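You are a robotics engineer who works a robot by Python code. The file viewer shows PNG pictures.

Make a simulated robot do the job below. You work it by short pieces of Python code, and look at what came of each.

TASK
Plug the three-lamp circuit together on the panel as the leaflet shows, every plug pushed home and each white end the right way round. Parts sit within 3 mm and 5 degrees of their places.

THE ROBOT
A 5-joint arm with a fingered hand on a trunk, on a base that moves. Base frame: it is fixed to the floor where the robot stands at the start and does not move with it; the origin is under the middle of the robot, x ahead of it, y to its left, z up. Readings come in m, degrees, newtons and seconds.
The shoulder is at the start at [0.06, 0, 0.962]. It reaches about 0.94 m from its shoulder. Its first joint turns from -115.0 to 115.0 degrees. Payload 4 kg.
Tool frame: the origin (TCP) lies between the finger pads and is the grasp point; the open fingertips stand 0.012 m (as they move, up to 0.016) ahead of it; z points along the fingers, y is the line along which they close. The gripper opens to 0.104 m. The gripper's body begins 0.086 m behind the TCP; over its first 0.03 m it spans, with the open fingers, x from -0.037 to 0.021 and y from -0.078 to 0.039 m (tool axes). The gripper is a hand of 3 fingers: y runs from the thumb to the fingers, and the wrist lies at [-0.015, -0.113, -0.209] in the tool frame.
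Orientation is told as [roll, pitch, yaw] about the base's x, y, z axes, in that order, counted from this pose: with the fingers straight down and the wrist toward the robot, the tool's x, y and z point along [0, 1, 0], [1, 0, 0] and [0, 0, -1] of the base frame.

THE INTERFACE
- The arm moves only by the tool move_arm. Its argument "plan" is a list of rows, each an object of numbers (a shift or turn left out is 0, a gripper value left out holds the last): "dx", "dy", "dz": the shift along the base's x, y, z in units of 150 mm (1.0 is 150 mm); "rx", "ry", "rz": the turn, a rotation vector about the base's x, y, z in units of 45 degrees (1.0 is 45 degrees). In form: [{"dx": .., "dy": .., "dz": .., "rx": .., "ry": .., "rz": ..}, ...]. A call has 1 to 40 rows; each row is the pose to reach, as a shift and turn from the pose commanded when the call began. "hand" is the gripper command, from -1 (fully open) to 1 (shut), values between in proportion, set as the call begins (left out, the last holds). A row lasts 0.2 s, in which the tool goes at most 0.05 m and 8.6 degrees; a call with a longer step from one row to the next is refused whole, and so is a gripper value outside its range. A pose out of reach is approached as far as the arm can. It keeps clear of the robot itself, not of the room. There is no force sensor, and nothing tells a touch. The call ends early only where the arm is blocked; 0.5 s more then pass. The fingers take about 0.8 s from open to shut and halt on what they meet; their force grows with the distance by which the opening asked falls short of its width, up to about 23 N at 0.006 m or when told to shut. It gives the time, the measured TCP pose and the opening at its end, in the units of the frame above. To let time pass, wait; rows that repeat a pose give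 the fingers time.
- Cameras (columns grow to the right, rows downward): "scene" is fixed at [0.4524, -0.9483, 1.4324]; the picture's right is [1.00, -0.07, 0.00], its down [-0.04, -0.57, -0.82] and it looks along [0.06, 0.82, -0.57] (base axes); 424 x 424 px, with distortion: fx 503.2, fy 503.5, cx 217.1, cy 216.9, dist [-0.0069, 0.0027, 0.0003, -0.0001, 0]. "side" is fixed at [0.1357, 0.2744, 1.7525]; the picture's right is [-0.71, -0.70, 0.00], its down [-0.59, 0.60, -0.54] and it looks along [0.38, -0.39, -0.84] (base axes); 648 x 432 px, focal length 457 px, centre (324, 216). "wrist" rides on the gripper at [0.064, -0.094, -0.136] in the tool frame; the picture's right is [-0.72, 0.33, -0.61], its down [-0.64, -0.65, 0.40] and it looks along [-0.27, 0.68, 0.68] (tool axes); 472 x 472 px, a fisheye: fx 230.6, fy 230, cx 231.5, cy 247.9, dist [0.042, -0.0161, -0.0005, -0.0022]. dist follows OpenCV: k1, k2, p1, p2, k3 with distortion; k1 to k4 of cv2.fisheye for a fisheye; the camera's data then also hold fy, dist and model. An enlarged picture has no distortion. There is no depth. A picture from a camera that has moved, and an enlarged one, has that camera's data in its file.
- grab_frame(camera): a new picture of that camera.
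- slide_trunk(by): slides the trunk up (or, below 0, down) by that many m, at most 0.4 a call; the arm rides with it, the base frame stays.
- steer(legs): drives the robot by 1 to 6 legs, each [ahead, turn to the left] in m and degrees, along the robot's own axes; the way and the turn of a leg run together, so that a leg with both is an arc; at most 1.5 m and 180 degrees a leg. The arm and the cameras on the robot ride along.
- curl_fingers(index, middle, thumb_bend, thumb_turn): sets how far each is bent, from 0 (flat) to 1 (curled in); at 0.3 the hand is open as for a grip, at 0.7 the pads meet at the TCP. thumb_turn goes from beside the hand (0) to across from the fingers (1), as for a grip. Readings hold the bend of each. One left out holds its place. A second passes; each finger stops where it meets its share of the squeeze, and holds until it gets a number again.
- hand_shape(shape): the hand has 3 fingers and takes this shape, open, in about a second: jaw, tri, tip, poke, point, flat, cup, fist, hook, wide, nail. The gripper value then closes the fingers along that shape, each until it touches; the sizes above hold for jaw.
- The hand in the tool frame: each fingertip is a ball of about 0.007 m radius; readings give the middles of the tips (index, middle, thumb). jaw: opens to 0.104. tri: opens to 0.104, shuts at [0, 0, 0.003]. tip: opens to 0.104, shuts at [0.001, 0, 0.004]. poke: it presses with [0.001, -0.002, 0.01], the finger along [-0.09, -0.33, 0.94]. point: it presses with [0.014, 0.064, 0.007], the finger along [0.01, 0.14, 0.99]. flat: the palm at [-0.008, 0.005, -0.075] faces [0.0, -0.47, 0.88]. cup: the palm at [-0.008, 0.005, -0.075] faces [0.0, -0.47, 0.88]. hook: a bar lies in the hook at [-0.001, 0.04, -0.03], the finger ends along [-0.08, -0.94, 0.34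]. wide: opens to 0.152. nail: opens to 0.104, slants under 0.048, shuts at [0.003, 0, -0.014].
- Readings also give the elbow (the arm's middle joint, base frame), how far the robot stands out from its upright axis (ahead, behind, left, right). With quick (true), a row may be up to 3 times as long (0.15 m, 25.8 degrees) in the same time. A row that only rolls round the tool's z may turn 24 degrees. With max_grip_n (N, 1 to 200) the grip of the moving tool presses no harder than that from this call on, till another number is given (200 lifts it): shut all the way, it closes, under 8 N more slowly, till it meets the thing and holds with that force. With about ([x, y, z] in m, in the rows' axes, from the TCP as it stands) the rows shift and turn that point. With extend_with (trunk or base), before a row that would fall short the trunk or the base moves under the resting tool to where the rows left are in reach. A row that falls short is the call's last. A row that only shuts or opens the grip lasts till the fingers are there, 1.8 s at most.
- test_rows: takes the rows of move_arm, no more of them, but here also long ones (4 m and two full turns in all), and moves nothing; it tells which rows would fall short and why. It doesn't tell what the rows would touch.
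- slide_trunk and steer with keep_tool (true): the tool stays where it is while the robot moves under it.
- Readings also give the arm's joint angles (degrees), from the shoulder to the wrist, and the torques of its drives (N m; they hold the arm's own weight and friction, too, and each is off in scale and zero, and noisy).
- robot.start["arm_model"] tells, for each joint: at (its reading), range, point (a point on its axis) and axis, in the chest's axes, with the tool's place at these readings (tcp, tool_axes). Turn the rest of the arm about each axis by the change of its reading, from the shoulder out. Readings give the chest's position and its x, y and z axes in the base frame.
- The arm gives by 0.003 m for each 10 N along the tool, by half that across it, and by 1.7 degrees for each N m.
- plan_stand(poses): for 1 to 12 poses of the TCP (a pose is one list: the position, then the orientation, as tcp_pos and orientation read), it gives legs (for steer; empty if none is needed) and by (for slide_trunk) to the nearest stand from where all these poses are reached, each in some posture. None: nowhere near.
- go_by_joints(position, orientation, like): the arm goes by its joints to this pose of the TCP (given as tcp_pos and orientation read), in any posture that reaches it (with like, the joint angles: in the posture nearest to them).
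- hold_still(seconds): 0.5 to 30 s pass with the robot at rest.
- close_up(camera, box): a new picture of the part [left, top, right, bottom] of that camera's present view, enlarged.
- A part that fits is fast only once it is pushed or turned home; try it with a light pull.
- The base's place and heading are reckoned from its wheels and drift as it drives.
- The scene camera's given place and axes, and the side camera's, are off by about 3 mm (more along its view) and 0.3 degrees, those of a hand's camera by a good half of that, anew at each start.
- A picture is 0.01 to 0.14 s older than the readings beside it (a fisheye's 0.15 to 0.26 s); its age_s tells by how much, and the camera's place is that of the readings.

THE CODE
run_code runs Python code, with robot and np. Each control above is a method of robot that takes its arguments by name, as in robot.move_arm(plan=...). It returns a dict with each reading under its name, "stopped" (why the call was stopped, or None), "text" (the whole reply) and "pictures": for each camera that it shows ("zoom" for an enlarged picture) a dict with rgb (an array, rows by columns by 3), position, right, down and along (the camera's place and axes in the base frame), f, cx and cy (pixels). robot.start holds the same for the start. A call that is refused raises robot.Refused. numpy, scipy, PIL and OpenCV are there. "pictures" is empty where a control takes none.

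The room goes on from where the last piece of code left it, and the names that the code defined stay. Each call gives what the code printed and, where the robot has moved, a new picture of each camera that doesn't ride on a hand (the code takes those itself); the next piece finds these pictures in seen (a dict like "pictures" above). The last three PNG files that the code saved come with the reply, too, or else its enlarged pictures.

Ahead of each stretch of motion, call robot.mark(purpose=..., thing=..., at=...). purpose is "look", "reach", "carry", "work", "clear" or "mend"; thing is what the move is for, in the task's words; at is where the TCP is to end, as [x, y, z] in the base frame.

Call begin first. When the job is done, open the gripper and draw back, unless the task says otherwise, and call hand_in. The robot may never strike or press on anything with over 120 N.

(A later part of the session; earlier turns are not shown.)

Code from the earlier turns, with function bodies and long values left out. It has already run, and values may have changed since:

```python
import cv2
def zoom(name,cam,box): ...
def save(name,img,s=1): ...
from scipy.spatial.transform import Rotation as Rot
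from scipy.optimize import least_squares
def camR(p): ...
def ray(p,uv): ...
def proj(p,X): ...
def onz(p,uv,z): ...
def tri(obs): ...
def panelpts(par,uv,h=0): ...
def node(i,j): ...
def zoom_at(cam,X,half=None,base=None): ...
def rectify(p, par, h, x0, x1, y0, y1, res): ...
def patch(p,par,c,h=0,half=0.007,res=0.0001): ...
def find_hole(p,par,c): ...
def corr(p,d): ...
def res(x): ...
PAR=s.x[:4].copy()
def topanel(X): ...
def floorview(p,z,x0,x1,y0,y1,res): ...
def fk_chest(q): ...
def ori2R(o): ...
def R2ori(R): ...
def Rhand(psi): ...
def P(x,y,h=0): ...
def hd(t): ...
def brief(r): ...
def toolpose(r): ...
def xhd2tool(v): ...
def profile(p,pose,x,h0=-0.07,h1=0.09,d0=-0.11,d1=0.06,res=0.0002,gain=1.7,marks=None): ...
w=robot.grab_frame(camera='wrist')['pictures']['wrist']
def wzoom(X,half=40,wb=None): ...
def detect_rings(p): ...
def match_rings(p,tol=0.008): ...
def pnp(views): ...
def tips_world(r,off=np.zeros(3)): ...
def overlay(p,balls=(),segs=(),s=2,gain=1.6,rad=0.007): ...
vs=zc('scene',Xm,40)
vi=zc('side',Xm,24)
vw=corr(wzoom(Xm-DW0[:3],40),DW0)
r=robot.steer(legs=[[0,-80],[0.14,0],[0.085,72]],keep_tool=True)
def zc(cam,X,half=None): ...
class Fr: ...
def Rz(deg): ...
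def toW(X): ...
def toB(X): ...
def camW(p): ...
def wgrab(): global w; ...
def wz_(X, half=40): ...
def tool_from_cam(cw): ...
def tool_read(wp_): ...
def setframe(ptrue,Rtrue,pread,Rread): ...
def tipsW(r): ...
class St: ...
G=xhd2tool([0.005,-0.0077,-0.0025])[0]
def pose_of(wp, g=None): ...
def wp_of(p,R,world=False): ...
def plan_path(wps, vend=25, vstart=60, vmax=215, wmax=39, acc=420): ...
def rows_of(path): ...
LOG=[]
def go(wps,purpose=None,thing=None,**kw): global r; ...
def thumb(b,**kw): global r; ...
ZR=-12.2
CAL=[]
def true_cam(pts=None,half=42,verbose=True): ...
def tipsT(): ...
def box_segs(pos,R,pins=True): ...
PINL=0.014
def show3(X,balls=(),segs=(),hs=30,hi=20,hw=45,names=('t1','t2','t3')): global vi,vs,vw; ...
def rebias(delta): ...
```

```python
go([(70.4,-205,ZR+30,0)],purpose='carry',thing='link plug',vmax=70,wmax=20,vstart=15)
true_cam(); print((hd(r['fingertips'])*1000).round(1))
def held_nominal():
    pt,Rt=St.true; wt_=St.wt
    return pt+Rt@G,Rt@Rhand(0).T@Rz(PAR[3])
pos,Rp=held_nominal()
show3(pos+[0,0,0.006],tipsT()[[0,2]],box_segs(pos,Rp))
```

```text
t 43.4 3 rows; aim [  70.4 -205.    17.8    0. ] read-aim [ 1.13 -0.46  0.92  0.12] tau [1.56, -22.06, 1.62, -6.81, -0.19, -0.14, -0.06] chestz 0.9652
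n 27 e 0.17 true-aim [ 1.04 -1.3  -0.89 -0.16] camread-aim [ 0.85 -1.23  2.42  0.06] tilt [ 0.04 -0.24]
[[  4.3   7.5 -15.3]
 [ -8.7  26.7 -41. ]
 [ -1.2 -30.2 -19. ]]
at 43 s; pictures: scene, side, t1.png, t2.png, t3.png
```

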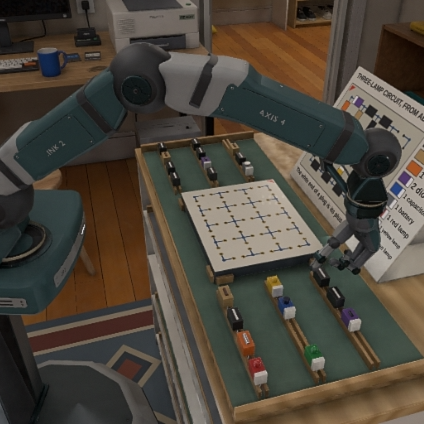

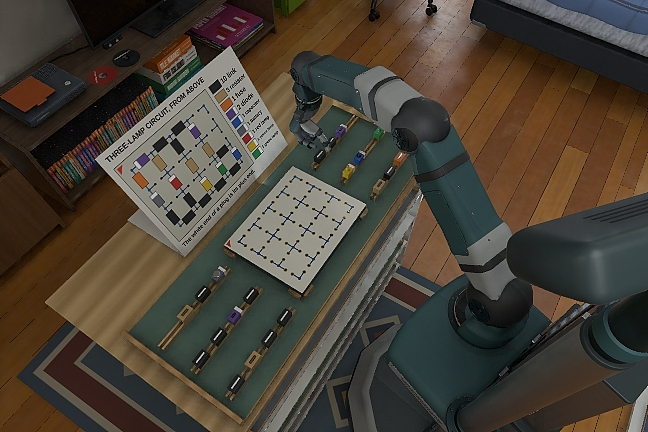

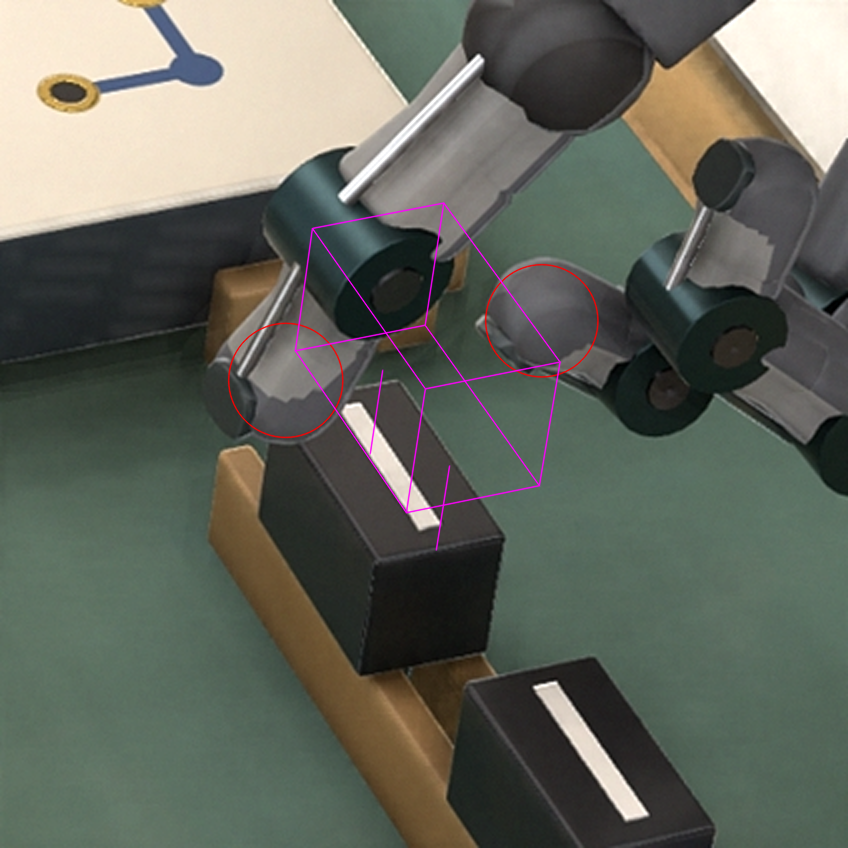

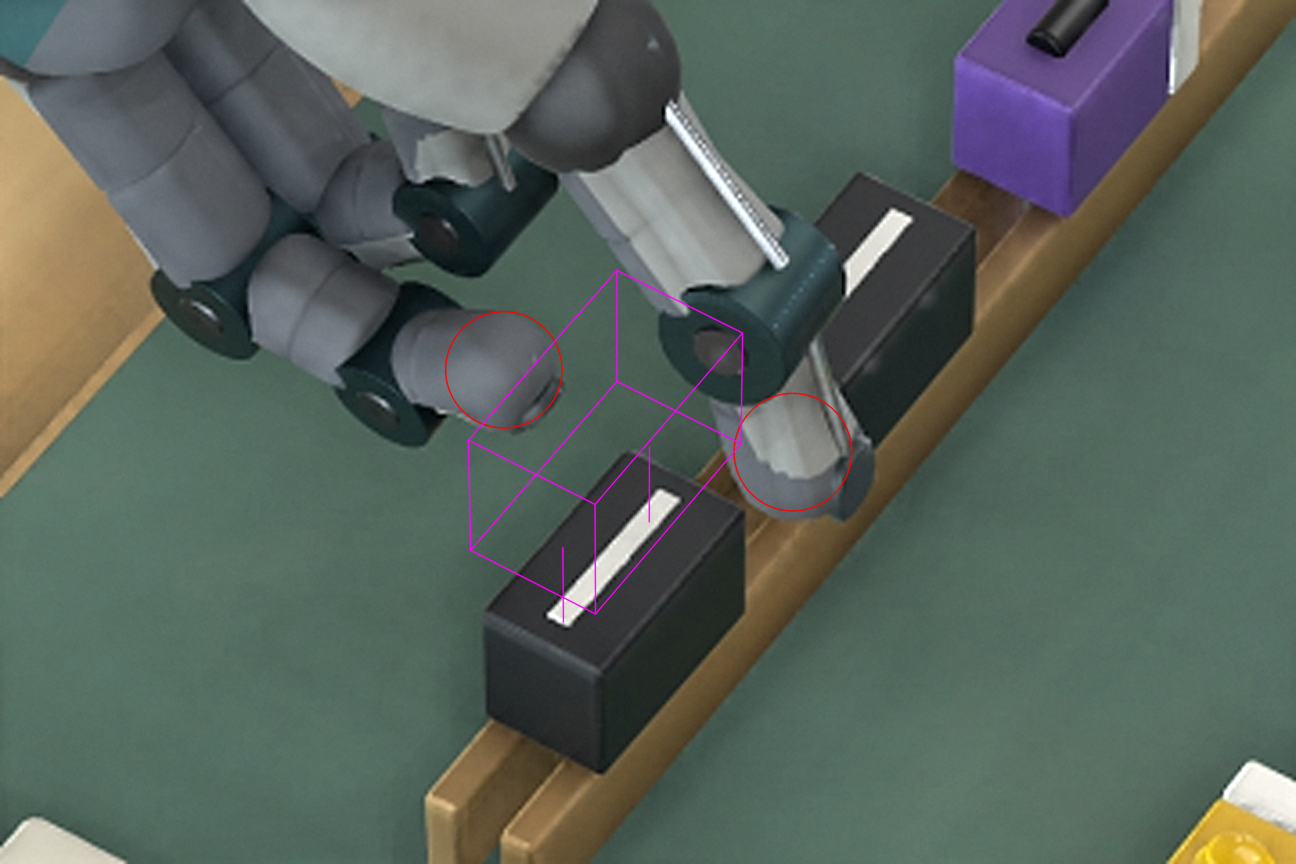

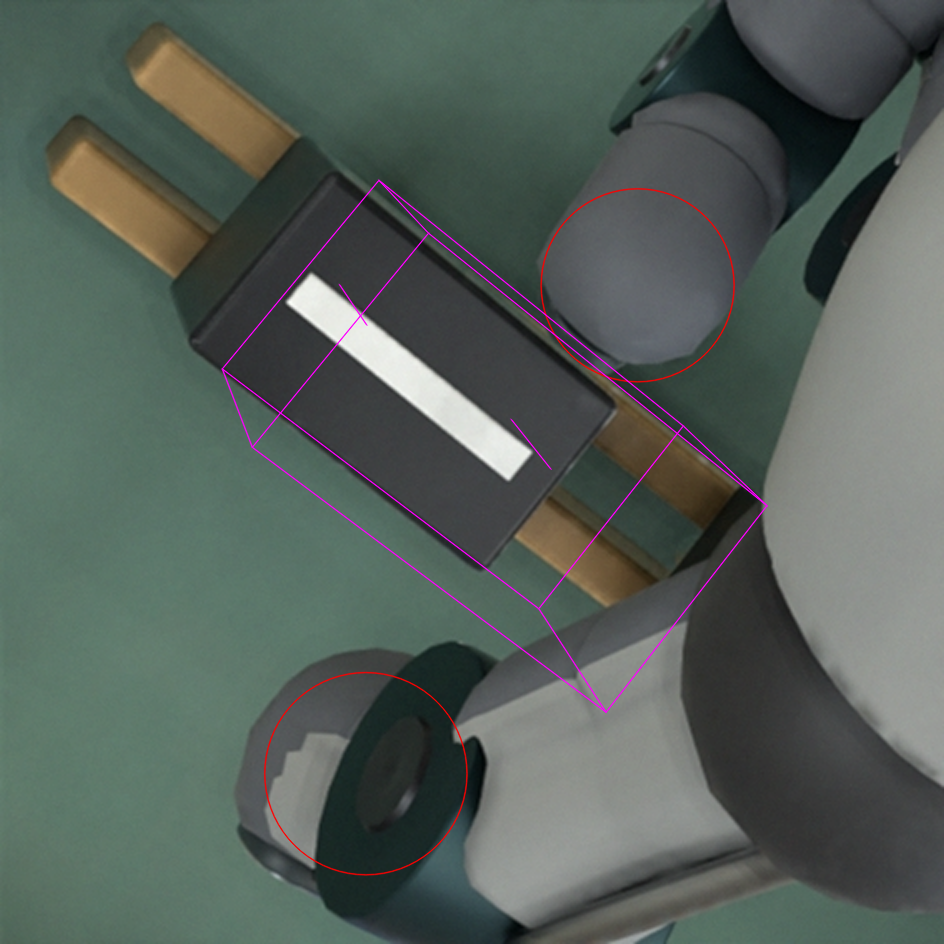

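```python
print(r['text'])
for wp_,rr_ in LOG: print(rr_['clock'],rr_['bend'],(hd(rr_['fingertips'])*1000).round(1).tolist())
pq=zc('scene',St.true[0]+[0.012,0,0.03],55)
save('t1',profile(pq,St.true,0.0,marks=hd(r['fingertips'])[[0,2]],gain=1.3))
pq2=zc('side',St.true[0]+[0.012,0,0.03],36)
save('t2',profile(pq2,St.true,0.008,marks=hd(r['fingertips'])[[0,2]],gain=1.5))
```

```text
clock: 43.4
tcp_pos: [0.7194, -0.2658, 0.8376]
orientation: [-0.1, 36.8, 12.2]
grip_width: 0.0246
shape: fingers
bend: [0.79, 0.94, 0.39, 1.0]
fingertips: [[0.0043, -0.0032, -0.0167], [-0.0087, -0.0034, -0.0488], [-0.0012, -0.0356, 0.003]]
joint angles: [2.9, 45.6, 0.0, 67.2, 0.0, 67.0, -20.9]
joint torques: [1.56, -22.06, 1.62, -6.81, -0.19, -0.14, -0.06]
elbow: [0.4188, -0.2226, 1.1772]
joints allow a turn about the tool's z of: [0.0, 0.0]
trunk travel left (down, up): [-0.475, 0.515]
robot x, y, heading: [0.0922, -0.1759, -6.3]
stands out: [0.72, 0.286, 0.326, 0.326]
chest position: [0.093, -0.1759, 0.9652]
chest axes: [[0.9949, -0.1006, 0.0], [0.1006, 0.9949, -0.0001], [0.0, 0.0001, 1.0]]
39.7 [0.79, 0.94, 0.36, 1.0] [[5.3, 8.8, -15.5], [-8.7, 26.7, -41.0], [4.1, -33.8, -21.7]]
40.8 [0.79, 0.94, 0.35, 1.0] [[5.3, 8.8, -15.5], [-8.7, 26.7, -41.0], [3.8, -35.9, -23.6]]
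43.4 [0.79, 0.94, 0.39, 1.0] [[4.3, 7.5, -15.3], [-8.7, 26.7, -41.0], [-1.2, -30.2, -19.0]]
at 43 s; pictures: t1.png, t2.png
```

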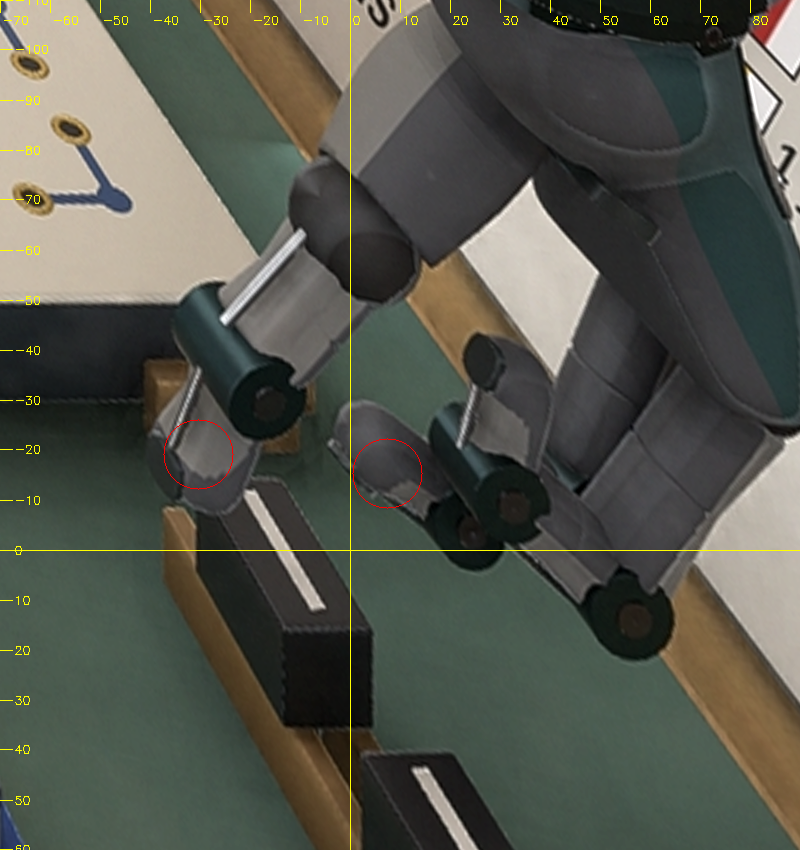

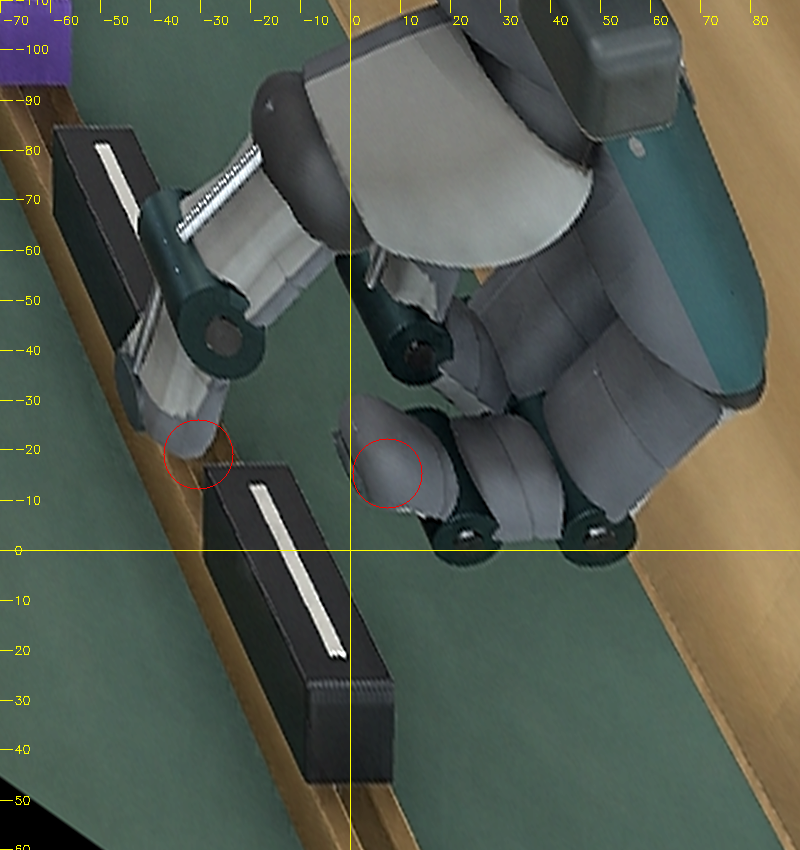

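```python
from scipy.ndimage import map_coordinates
DIM=np.array([0.017,0.032,0.020])
def box_edges(dim):
    hx,hy,hz=dim[0]/2,dim[1]/2,dim[2]; E=[]
    for sx in(-1,1):
        for sy in(-1,1): E.append(([sx*hx,sy*hy,0],[sx*hx,sy*hy,hz],[sx,0,0],[0,sy,0]))
    for z,nz in((0,-1),(hz,1)):
        for sx in(-1,1): E.append(([sx*hx,-hy,z],[sx*hx,hy,z],[sx,0,0],[0,0,nz]))
        for sy in(-1,1): E.append(([-hx,sy*hy,z],[hx,sy*hy,z],[0,sy,0],[0,0,nz]))
    return [tuple(np.array(a,float) for a in e) for e in E]
def occluded(cam,X,caps):
    out=np.zeros(len(X),bool); D_=cam-X; L_=np.linalg.norm(D_,axis=1); D_=D_/L_[:,None]
    for A,B,rad in caps:
        for t in np.linspace(0,1,max(2,int(np.linalg.norm(B-A)/0.003))):
            C_=A+(B-A)*t; s_=np.clip(((C_-X)*D_).sum(1),-0.004,None)
            out|=np.linalg.norm(X+D_*s_[:,None]-C_,axis=1)<rad
    return out
def hand_caps(pose,tips):
    t=hd(tips)*1000; W=lambda v:pose[0]+pose[1]@xhd2tool(np.array(v,float)/1000)[0]
    th=t[2]; ip=th+[0,11,-19]; mc=np.array([th[0]+1,0,-64])
    C=[(th,ip,10.5),(ip-[5,0,0],ip+[5,0,0],11),(ip,mc,11),(mc,mc,14.5),(mc+[0,6,-8],[5,30,-98],19),
       (t[0],[6,25,-6],9),([6,25,-6],[8,46,-5],10.5),([8,46,-5],[10,70,-42],11),
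       (t[1],[-10,24,-20],9),([-14,24,-20],[-5,24,-20],10),([-10,24,-20],[-12,49,-3],10),([-12,49,-3],[-14,76,-40],11.5),
       ([10,68,-48],[5,45,-105],17),([-14,72,-48],[-20,45,-105],17),([-15,36,-110],[-15,36,-230],36)]
    return [(W(a_),W(b_),c_/1000) for a_,b_,c_ in C]
def fit_box(views,pos,R,caps=(),dim=None,free_dim=False,rngs=(2.5,1.5,0.9,0.6),prior=(0.004,6.),rr=0.0009,cap=0,skip_bottom=False):
    dim=(DIM if dim is None else np.array(dim)).copy(); pos0,R0_=pos.copy(),R.copy(); mid=np.array([0,0,0.012])
    imgs=[np.log(cv2.GaussianBlur(v['rgb'].astype(np.float32),(0,0),0.8)+12) for v in views]
    for rng in rngs:
        M=[]
        for vi_,v in enumerate(views):
            cam=np.array(v['position']); H,W=v['rgb'].shape[:2]; vd=R.T@(cam-pos-R@mid); dist=np.linalg.norm(vd); vd/=dist; pxmm=v['f']/np.dot(pos-cam,v['along'])/1000
            for k,(A,B,n1,n2) in enumerate(box_edges(dim)):
                ve=R.T@(cam-pos)-(A+B)/2; ve/=np.linalg.norm(ve); d1,d2=n1@ve,n2@ve
                if d1<0.02 and d2<0.02: continue
                if skip_bottom and A[2]==0 and B[2]==0: continue
                sil=not(d1>0.0 and d2>0.0)
                if not sil and min(d1,d2)<0.2: continue
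                if sil and max(d1,d2)<0.1: continue
                if sil:
                    nn=np.cross(B-A,ve); nn/=np.linalg.norm(nn); nn*=np.sign(nn@(n1+n2))
                else: nn=(n1+n2)/np.sqrt(2)
                sh=rr*(nn-n1-n2); L_=np.linalg.norm(B-A); ts=np.arange(0.002,L_-0.0015,0.001)/L_
                loc=A+np.outer(ts,B-A); exs=np.zeros_like(loc)
                if cap: exs[loc[:,1]*cap>0.009]=0.0004*((n1+n2)*[1,0.5,1])
                X=pos+(loc+sh+exs)@R.T; ok=~occluded(cam,X,caps)
                if cap: ok&=np.abs(loc[:,1]*cap-0.009)>0.0012
                uv=proj(v,X); tg=uv[-1]-uv[0]; tg/=np.linalg.norm(tg); nr=np.array([-tg[1],tg[0]])
                ok&=(uv[:,0]>8)&(uv[:,0]<W-8)&(uv[:,1]>8)&(uv[:,1]<H-8)
                if ok.sum()<3: continue
                s_=np.arange(-rng*pxmm-1,rng*pxmm+1.01,0.25)
                Q=uv[:,None]+s_[None,:,None]*nr
                prof=np.stack([map_coordinates(imgs[vi_][...,c],[Q[...,1],Q[...,0]],order=1,mode='nearest') for c in range(3)],-1)
                hw=max(2,int(0.6*4)); g=np.zeros(prof.shape[:2]); g[:,hw:-hw]=np.linalg.norm(prof[:,2*hw:]-prof[:,:-2*hw],axis=2)
                g[~ok]=0; g=cv2.GaussianBlur(g,(0,0),sigmaX=1.0,sigmaY=1.2)
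                sc=g*np.exp(-0.5*(s_/(rng*pxmm*0.9))**2); j=sc.argmax(1)
                for i in np.where(ok)[0]:
                    jj=j[i]
                    while 0<jj<len(s_)-1 and max(g[i,jj-1],g[i,jj+1])>g[i,jj]: jj+=1 if g[i,jj+1]>g[i,jj-1] else -1
                    if jj<=hw+1 or jj>=len(s_)-hw-2 or g[i,jj]<0.03: continue
                    wgt=min(1,g[i,jj]/0.15)*(1 if sil else 0.45)
                    M.append((vi_,loc[i]/dim,sh+exs[i],uv[i]+s_[jj]*nr,nr,wgt,pxmm))
        vi_=np.array([m[0] for m in M]); A=[np.array([m[k] for m in M]) for k in range(1,7)]
        def mk(x):
            Rn=Rot.from_rotvec(x[3:6]).as_matrix()@R; return pos+R@mid+x[:3]-Rn@mid,Rn,dim+(x[6:9] if free_dim else 0)
        def f(x,raw=False):
            pn,Rn,dn=mk(x); X=pn+(A[0]*dn+A[1])@Rn.T; out=np.zeros(len(X))
            for k,v in enumerate(views):
                m=vi_==k
                if m.any(): out[m]=((proj(v,X[m])-A[2][m])*A[3][m]).sum(1)/A[5][m]
            if raw: return out
            return np.r_[out*A[4]/0.12,(pn+Rn@mid-pos0-R0_@mid)/prior[0],np.degrees(Rot.from_matrix(Rn@R0_.T).as_rotvec())/prior[1]]
        s=least_squares(f,np.zeros(9 if free_dim else 6),loss='cauchy',f_scale=max(1.2,rng*2.2),x_scale=np.array([1e-3]*3+[0.03]*3+[1e-3]*3)[:9 if free_dim else 6])
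        e=f(s.x,True); pos,R,dim=mk(s.x)
    info=[(int((vi_==k).sum()),round(float(np.median(np.abs(e[vi_==k]))),2) if (vi_==k).any() else None) for k in range(len(views))]
    return pos,R,dim,info,(vi_,A[2],e)
def describe(pos,R,psi=0):
    rv=np.degrees(Rot.from_matrix(Rz(-PAR[3])@R@Rz(-psi)).as_rotvec())
    return topanel(pos)[0]*1000,rv
for xy in [(0.07,-0.259),(-0.11,-0.259),(-0.11,-0.205),(-0.11,-0.313),(-0.11,0.205)]:
    X=P(*xy,ZR/1000); V=[zc('scene',X+[0,0,0.01],30),zc('side',X+[0,0,0.01],20)]
    pos,Rp,dim,info,dbg=fit_box(V,X,Rz(PAR[3]),hand_caps(St.true,r['fingertips']),free_dim=True)
    print(xy,*[a_.round(2) for a_ in describe(pos,Rp)],(dim*1000).round(2),info)
```

```text
(0.07, -0.259) [  69.83 -258.99  -11.68] [ 0.04 -0.1   0.12] [17.77 31.34 19.61] [(180, 0.05), (89, 0.03)]
(-0.11, -0.259) [-110.31 -259.37  -11.55] [-1.45  0.71 -0.18] [17.56 32.02 19.44] [(178, 0.06), (178, 0.06)]
(-0.11, -0.205) [-109.85 -204.96  -11.97] [ 0.29 -0.5   0.03] [17.96 32.12 19.95] [(162, 0.1), (149, 0.11)]
(-0.11, -0.313) [-110.06 -313.    -11.68] [-0.12  0.17  0.03] [17.98 32.21 19.77] [(181, 0.08), (183, 0.06)]
(-0.11, 0.205) [-110.08  205.29  -11.91] [1.06 0.24 0.37] [17.68 31.77 19.37] [(135, 0.21), (178, 0.06)]
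at 43 s; pictures: 146_zoom.png, 147_zoom.png, 148_zoom.png
```

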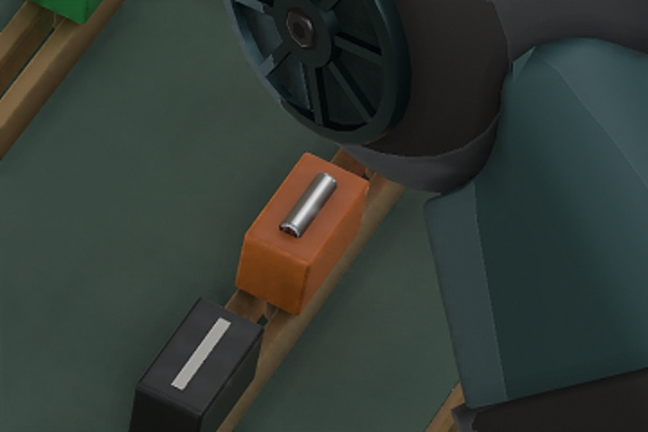

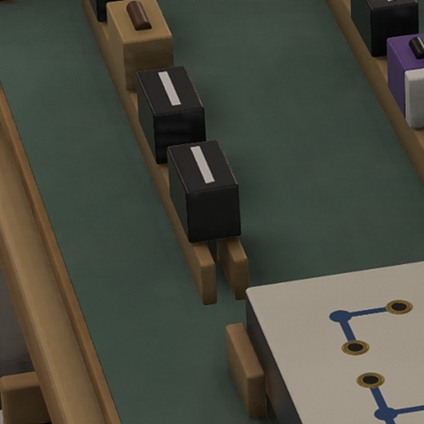

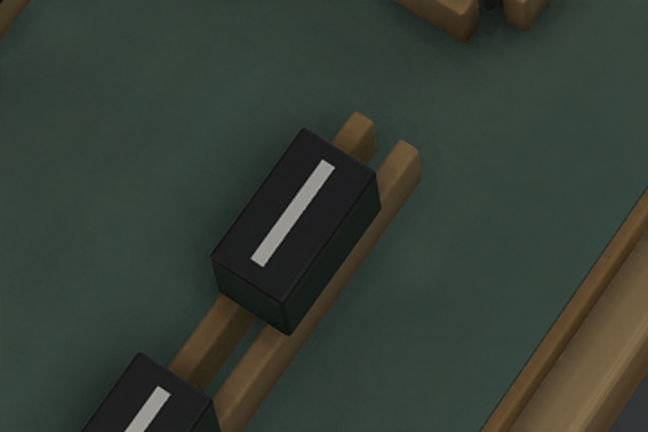

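```python
DIM=np.array([0.018,0.032,0.020]); DIML=np.array([0.0177,0.0317,0.0196]); ZR=-12.0
def box_segs(pos,R,pins=True):
    c=np.array([[a_,b_,z] for a_ in(-9,9) for b_ in(-16,16) for z in(0,20)])/1000
    S=[(c[i],c[j]) for i in range(8) for j in range(i) if np.sum(c[i]!=c[j])==1]
    if pins: S+=[(np.array([0,s_*0.0095,0]),np.array([0,s_*0.0095,-PINL])) for s_ in(-1,1)]
    return [(pos+R@a_,pos+R@b_) for a_,b_ in S]
def crop(im,p,X,half_mm,s,out=430):
    c=(proj(p,X)[0]+0.5)*s; k=half_mm/1000*p['f']/np.dot(X-p['position'],p['along'])*s
    M=np.array([[out/(2*k),0,out/2-c[0]*out/(2*k)],[0,out/(2*k),out/2-c[1]*out/(2*k)]])
    return cv2.warpAffine(im,M,(out,out),flags=cv2.INTER_AREA)
def sheet(views,X,segs=(),balls=(),half=30,name='t1',raw=True,out=430):
    top=np.hstack([crop(overlay(v,balls,segs,s=2),v,X,half,2,out) for v in views])
    if raw: top=np.vstack([np.hstack([crop(overlay(v,s=2),v,X,half,2,out) for v in views]),top])
    save(name,top)
def views_at(X): return [zc('scene',X,32),zc('side',X,22),corr(wz_(X,46),St.d)]
X=P(0.07,-0.204,ZR/1000); V=views_at(X+[0,0,0.01])
pos,Rp,dim,info,dbg=fit_box(V,X,Rz(PAR[3]),hand_caps(St.true,r['fingertips']),dim=DIML)
print(*[a_.round(2) for a_ in describe(pos,Rp)],info)
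sheet(V,X+[0,0,0.012],box_segs(pos,Rp),tipsT()[[0,2]])
```

```text
[  69.46 -204.97  -11.85] [ 0.05  0.3  -1.07] [(148, 0.06), (177, 0.06), (84, 0.05)]
at 43 s; pictures: t1.png
```

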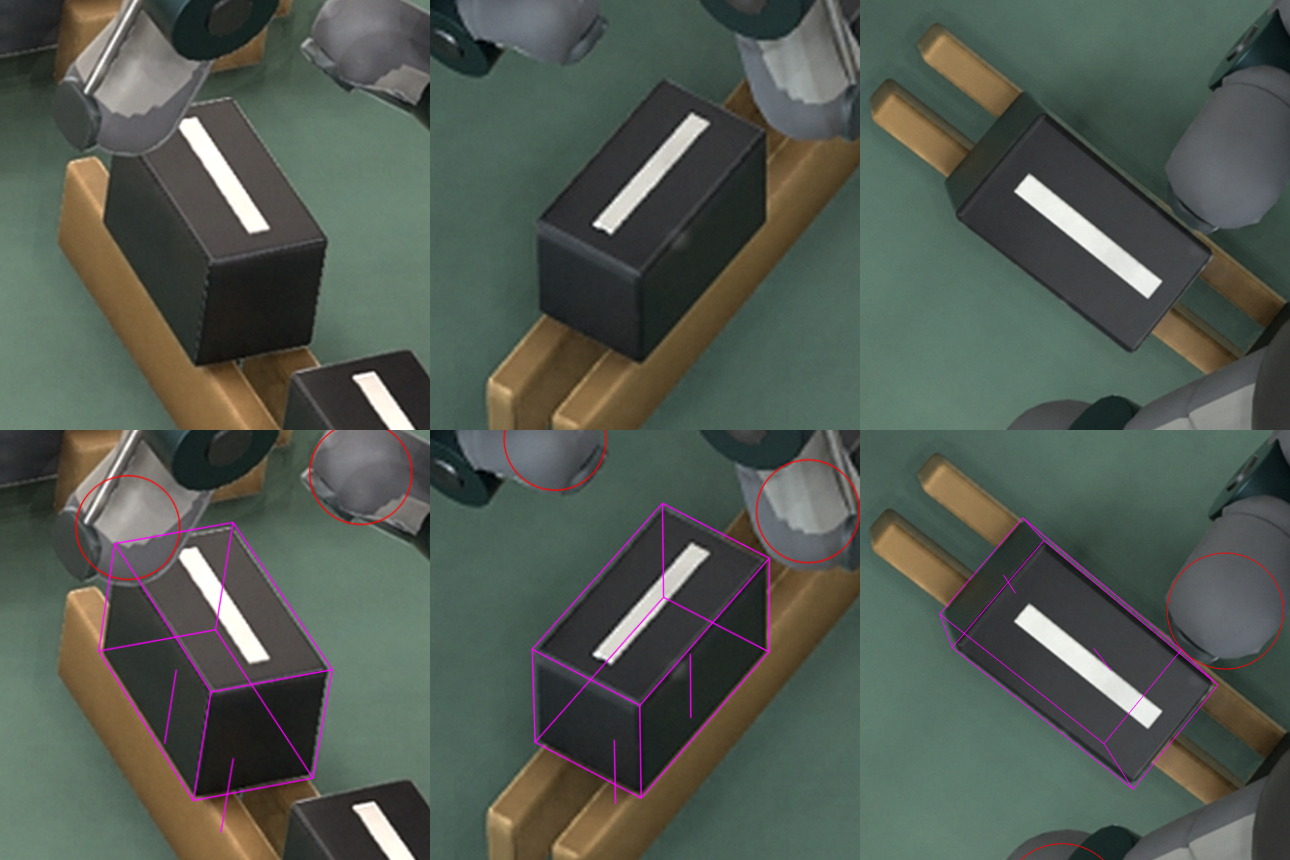

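```python
def fing(): print('   bend',r['bend'],(hd(r['fingertips'])*1000).round(1).tolist())
robot.mark(purpose='mend',thing='link plug: grip it anew',at=[float(round(v,4)) for v in pose_of((70.3,-205,ZR+2.5,0))[0]])
thumb(0.47,thumb_turn=0.97); fing()
go([(72.5,-205,ZR+12,0,5),(72.5,-205,ZR+6,0,2),(70.8,-205,ZR+3,0)],vmax=60,wmax=20); fing()
true_cam()
V=views_at(X+[0,0,0.01])
pos,Rp,dim,info,dbg=fit_box(V,X,Rz(PAR[3]),hand_caps(St.true,r['fingertips']),dim=DIML)
print(*[a_.round(2) for a_ in describe(pos,Rp)],info)
sheet(V,X+[0,0,0.018],box_segs(pos,Rp),tipsT()[[0,2]],half=34)
```

```text
t 44.6 thumb 0.47 index [  4.3   7.5 -15.3] thumb [  4.4 -34.  -22.4] w 0.028 read-aim [ 1.22 -0.49  0.52  0.12]
   bend [0.79, 0.94, 0.37, 1.0] [[4.3, 7.5, -15.3], [-8.7, 26.7, -41.0], [4.4, -34.0, -22.4]]
t 45.7 3 rows; aim [  70.8 -205.    -9.     0. ] read-aim [ 0.58 -2.58  0.83  0.12] tau [1.15, -22.72, 1.56, -6.49, -0.22, -0.28, -0.06] chestz 0.9652
   bend [0.79, 0.94, 0.36, 1.0] [[4.3, 7.5, -15.3], [-8.7, 26.7, -41.0], [4.4, -34.0, -22.4]]
n 22 e 0.3 true-aim [-0.19 -2.05 -0.88 -0.17] camread-aim [-0.32 -0.86  2.02  0.16] tilt [ 0.07 -0.07]
[  69.45 -204.92  -11.82] [ 0.19  0.31 -1.01] [(108, 0.08), (114, 0.11), (60, 0.08)]
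at 46 s; pictures: scene, side, t1.png
```

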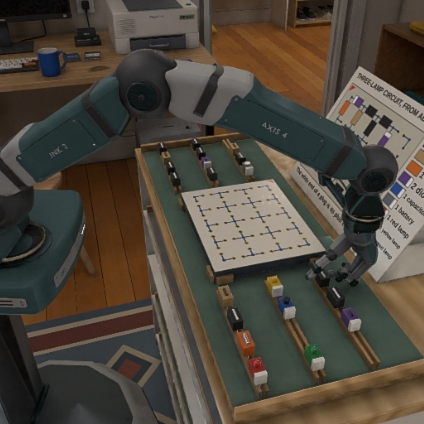

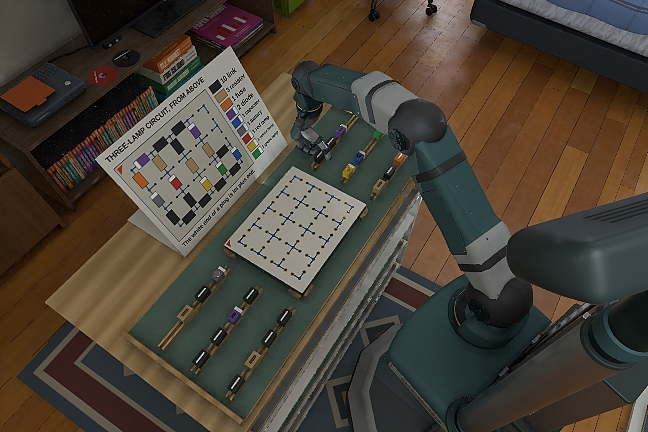

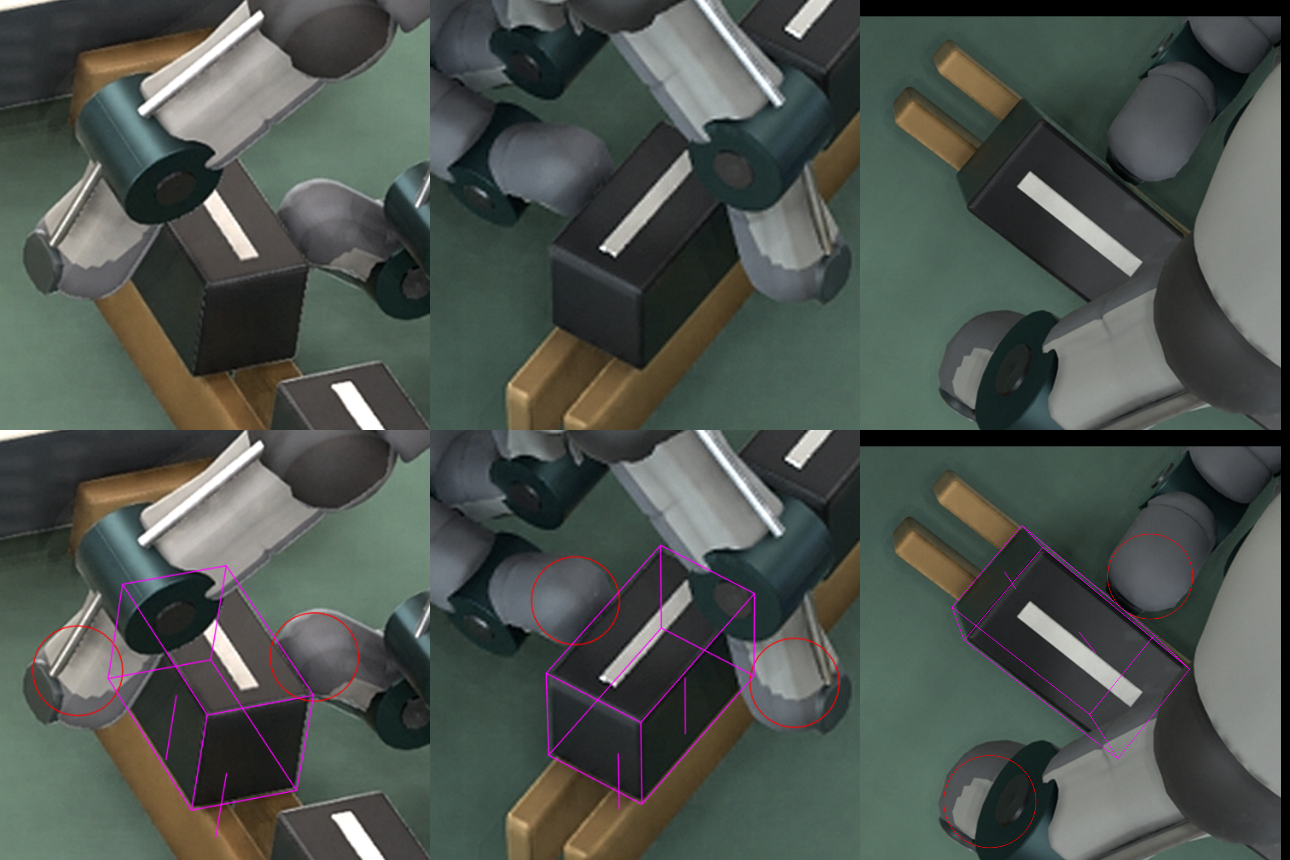

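```python
thumb(0.72); fing(); print(r['joint torques'])
true_cam()
V=views_at(X+[0,0,0.01])
pos,Rp,dim,info,dbg=fit_box(V,X,Rz(PAR[3]),hand_caps(St.true,r['fingertips']),dim=DIML)
print(*[a_.round(2) for a_ in describe(pos,Rp)],info)
sheet(V,X+[0,0,0.018],box_segs(pos,Rp),tipsT()[[0,2]],half=34)
```

```text
t 46.9 thumb 0.72 index [  5.3  10.8 -12. ] thumb [  3.7 -25.2  -9.5] w 0.0199 read-aim [-0.93 -2.96  5.02  0.02]
   bend [0.78, 0.94, 0.34, 1.0] [[5.3, 10.8, -12.0], [-8.7, 26.7, -41.0], [3.7, -25.2, -9.5]]
[0.29, -16.39, 1.62, -5.51, -0.15, -1.68, 0.04]
n 22 e 0.28 true-aim [-1.34 -2.23  2.36 -0.14] camread-aim [-1.86 -2.14  5.23  0.14] tilt [ 0.06 -0.19]
[  70.86 -205.09  -11.82] [ 0.18  0.09 -0.31] [(78, 0.06), (97, 0.07), (52, 0.05)]
at 47 s; pictures: scene, side, t1.png
```

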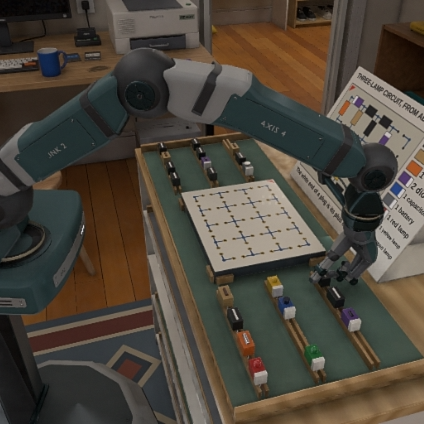

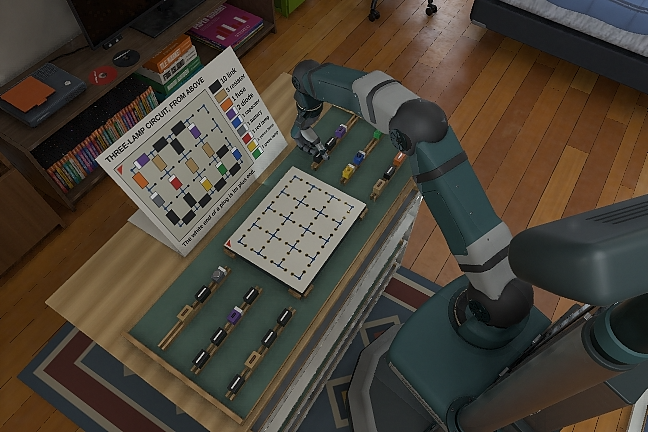

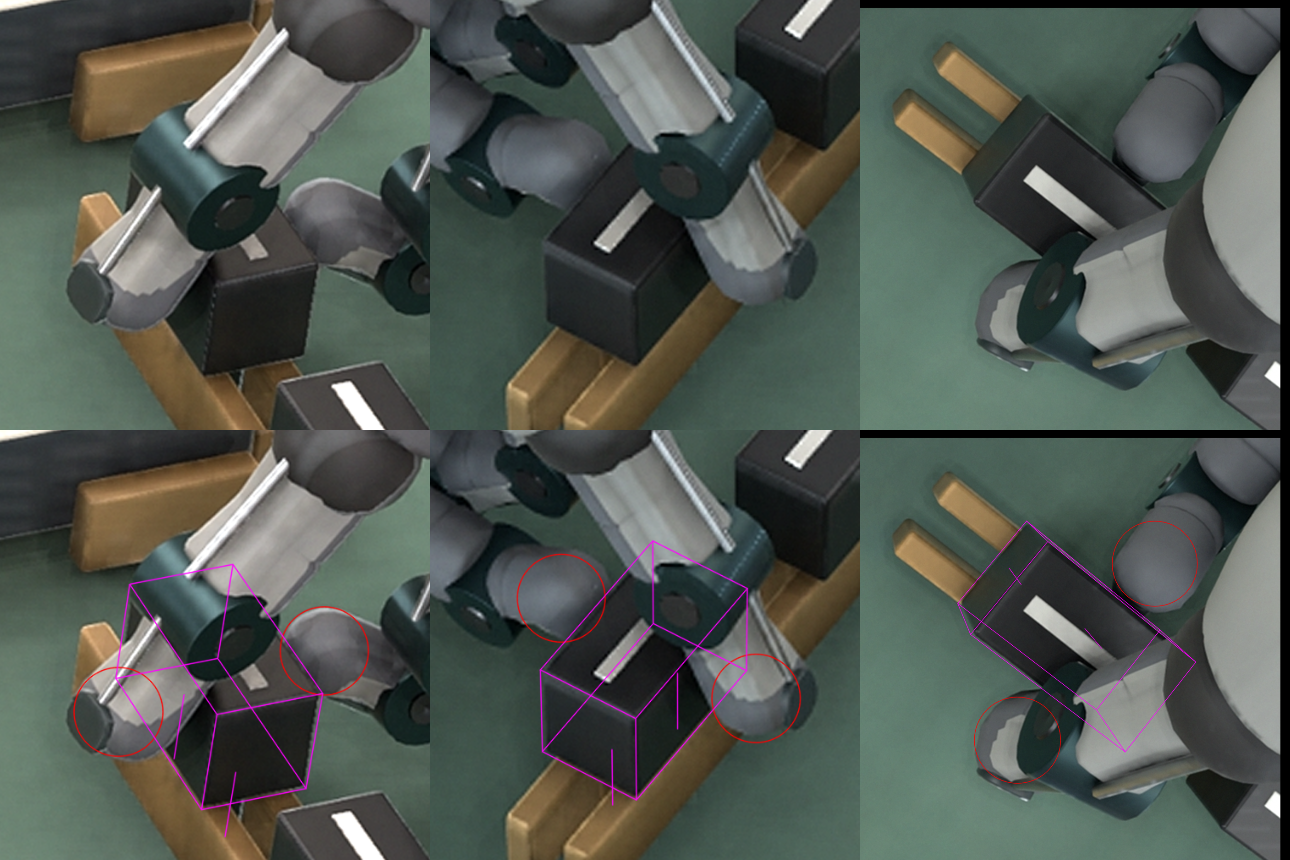

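```python
go([(70.8,-205,ZR+3+13,0)],purpose='carry',thing='link plug',vmax=30,wmax=20,vstart=15); fing()
true_cam()
V=views_at(X+[0,0,0.016])
pos,Rp,dim,info,dbg=fit_box(V,X+[0,0,0.006],Rz(PAR[3]),hand_caps(St.true,r['fingertips']),dim=DIML,rngs=(5,3.5,2.5,1.5,0.9,0.6),prior=(0.01,20))
print(*[a_.round(2) for a_ in describe(pos,Rp)],info)
sheet(V,X+[0,0,0.022],box_segs(pos,Rp),tipsT()[[0,2]],half=34)
```

```text
t 48.0 3 rows; aim [  70.8 -205.     4.     0. ] read-aim [-0.09 -1.43  0.74  0.22] tau [1.77, -23.96, 1.78, -7.59, -0.19, -0.17, -0.03] chestz 0.9656
   bend [0.76, 0.94, 0.7, 0.99] [[4.3, 12.1, -7.6], [-8.7, 26.7, -41.0], [3.1, -21.1, -8.0]]
n 23 e 0.32 true-aim [ 0.13 -1.19 -1.93 -0.06] camread-aim [ 0.41 -0.48  0.71  0.22] tilt [ 0.05 -0.07]
[  71.25 -204.51   -9.34] [-3.12 11.63 -0.75] [(69, 0.06), (100, 0.09), (44, 0.05)]
at 48 s; pictures: scene, side, t1.png
```

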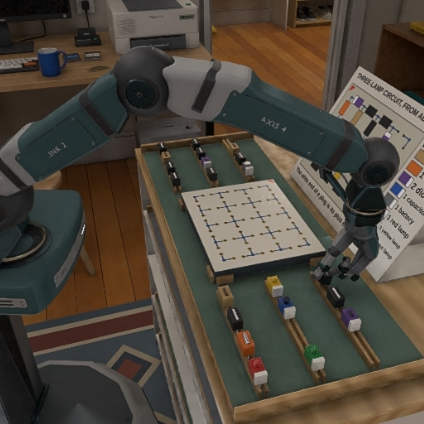

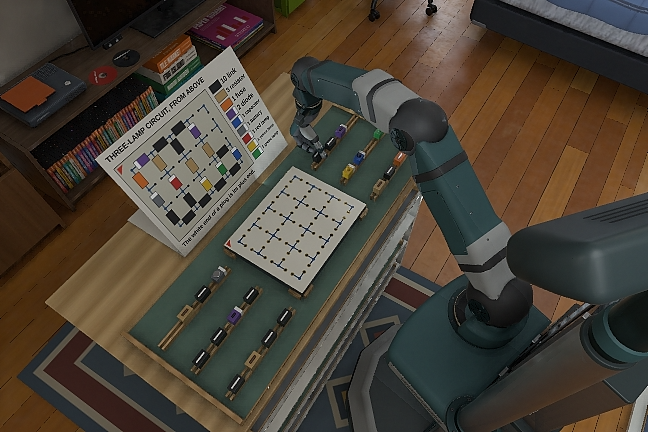

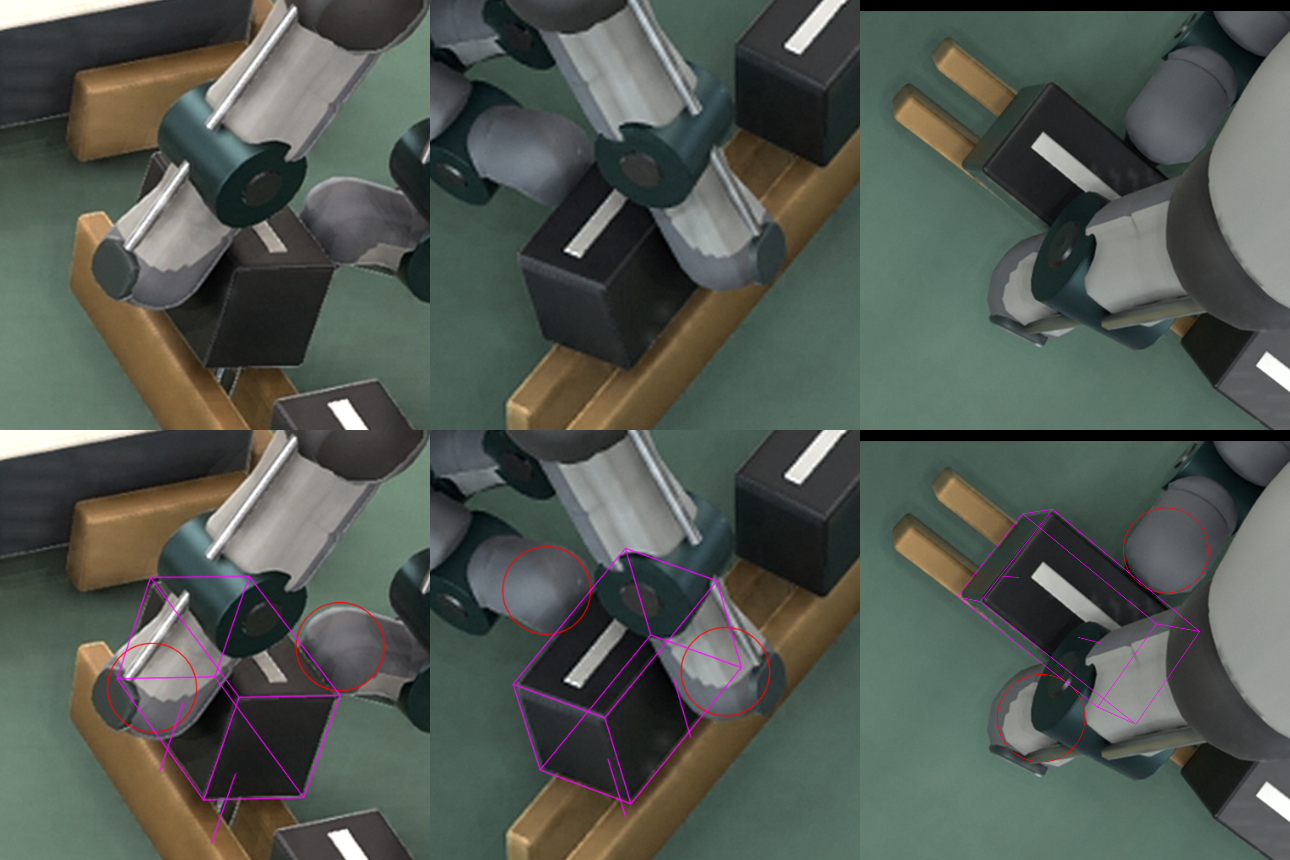

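```python
def go(wps,purpose=None,thing=None,grip=None,**kw):
    global r
    path=plan_path(wps,**kw); rows=rows_of(path); p,R=pose_of(path[-1])
    if purpose: robot.mark(purpose=purpose,thing=thing,at=[float(round(v,4)) for v in p])
    r=robot.move_arm(plan=rows,**({} if grip is None else {'max_grip_n':grip}))
    if r['stopped']: print('STOPPED',r['text'])
    St.p,St.R,St.wp=p,R,path[-1].copy()
    got=wp_of(*toolpose(r)); got[3]=(got[3]-St.wp[3]+180)%360-180+St.wp[3]
    print('t',r['clock'],len(rows),'rows; aim',St.wp.round(1),'read-aim',(got-St.wp).round(2),'tau',r['joint torques'],'chestz',r['chest position'][2])
    LOG.append((St.wp.copy(),r)); return r
def look_rack(X,dim=DIML,wide=False,z=0.018,name='t1',cap=0,guess=None):
    global V,pos,Rp
    true_cam(); V=views_at(X+[0,0,0.012])
    pos,Rp,dim,info,dbg=fit_box(V,X,Rz(PAR[3]) if guess is None else guess,hand_caps(St.true,r['fingertips']),dim=dim,cap=cap,**({'rngs':(4,2.5,1.5,0.9,0.6),'prior':(0.01,20)} if wide else {}))
    print('plug',*[a_.round(2) for a_ in describe(pos,Rp)],info)
    sheet(V,X+[0,0,z],box_segs(pos,Rp),tipsT()[[0,2]],half=34,name=name)
go([(70.0,-205,ZR+4,0)],purpose='mend',thing='link plug: set it back in the rails',vmax=30,wmax=20,vstart=15); fing()
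look_rack(X,wide=True)
```

```text
t 49.1 3 rows; aim [  70. -205.   -8.    0.] read-aim [ 0.66 -2.54  6.4   0.18] tau [1.0, -13.58, 1.4, -2.39, -0.21, -0.92, 0.02] chestz 0.9653
   bend [0.76, 0.94, 0.66, 1.0] [[4.4, 12.9, -9.0], [-8.7, 26.7, -41.0], [3.2, -19.2, -7.8]]
n 23 e 0.34 true-aim [ 0.42 -2.89  6.16 -0.08] camread-aim [ 0.34 -1.94  7.74  0.2 ] tilt [-0.02 -0.42]
plug [  71.47 -205.11  -10.37] [ 0.12 13.25 -0.27] [(66, 0.1), (97, 0.16), (70, 0.07)]
at 49 s; pictures: scene, side, t1.png
```

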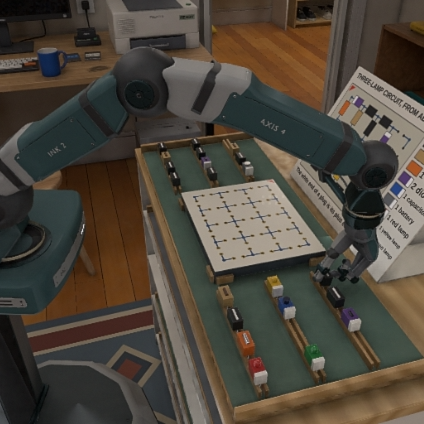

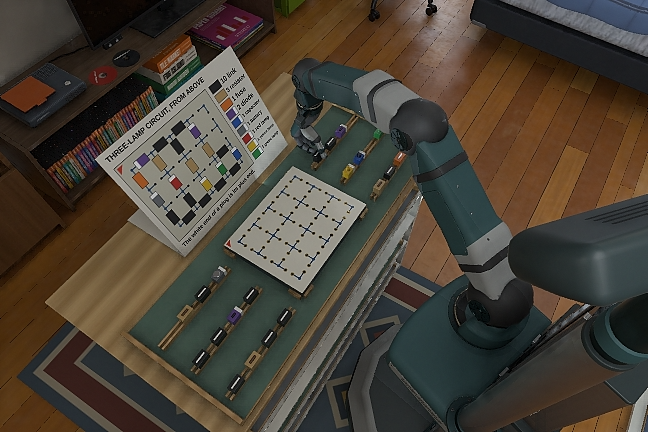

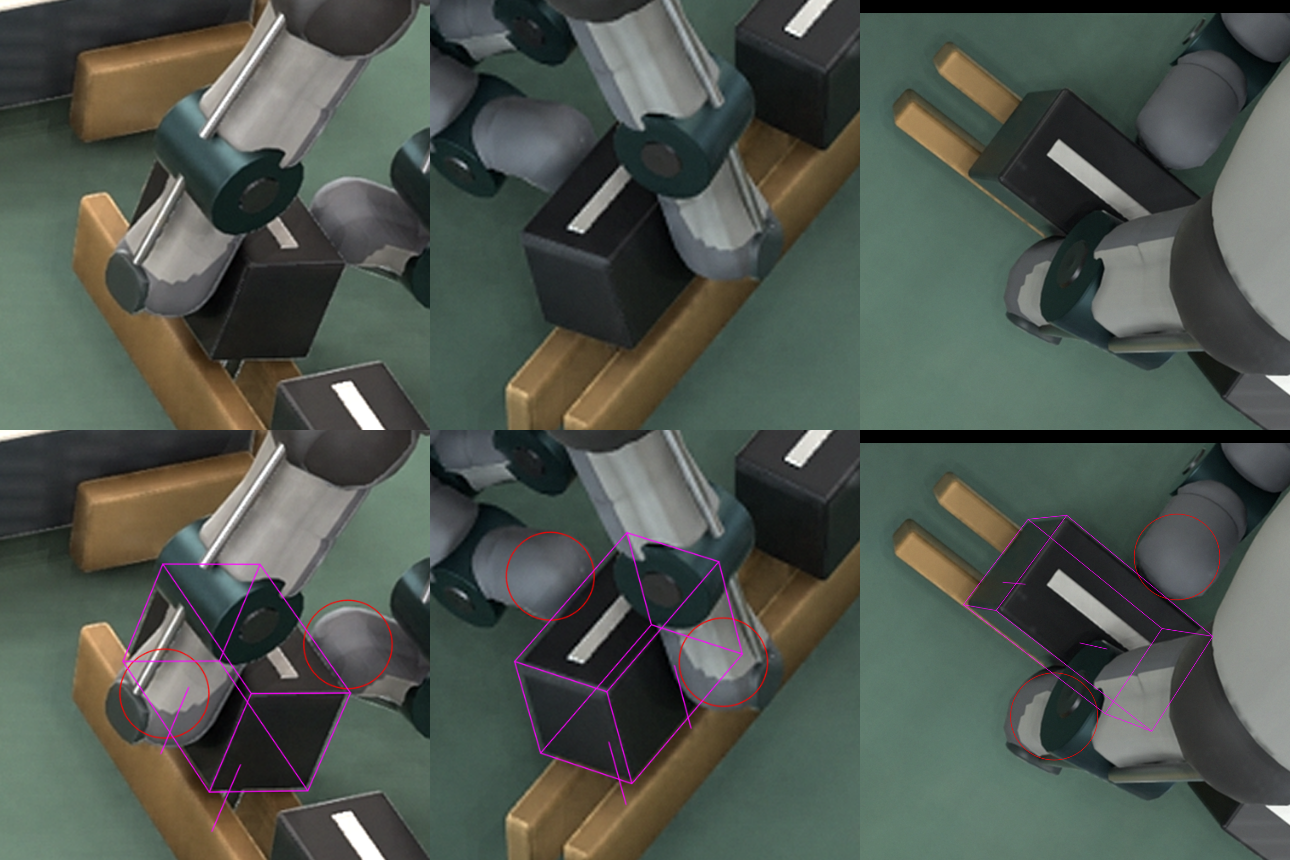

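```python
go([(70.5,-205,ZR+7.5,0)],grip=6,vmax=30,wmax=20,vstart=15); fing()
thumb(0.47); fing()
look_rack(X,wide=True)
```

```text
t 49.7 1 rows; aim [  70.5 -205.    -4.5    0. ] read-aim [ 0.41 -2.87  2.6   0.02] tau [-0.87, -17.86, 1.36, -3.93, -0.2, -0.26, 0.13] chestz 0.9659
   bend [0.76, 0.94, 0.38, 1.0] [[4.8, 13.1, -9.6], [-8.7, 26.7, -41.0], [4.8, -19.8, -8.1]]
t 50.6 thumb 0.47 index [  5.4  10.7 -12.5] thumb [  5.5 -24.1 -10.8] w 0.0201 read-aim [-1.   -1.34  0.32  0.02]
   bend [0.78, 0.94, 0.38, 1.0] [[5.4, 10.7, -12.5], [-8.7, 26.7, -41.0], [5.5, -24.1, -10.8]]
n 23 e 0.27 true-aim [-0.45 -1.55 -1.07 -0.14] camread-aim [-2.22 -0.98  1.47  0.06] tilt [ 0.05 -0.13]
plug [  70.47 -202.86  -11.12] [-0.34  5.73 -2.33] [(74, 0.08), (91, 0.11), (81, 0.07)]
at 51 s; pictures: scene, side, t1.png
```

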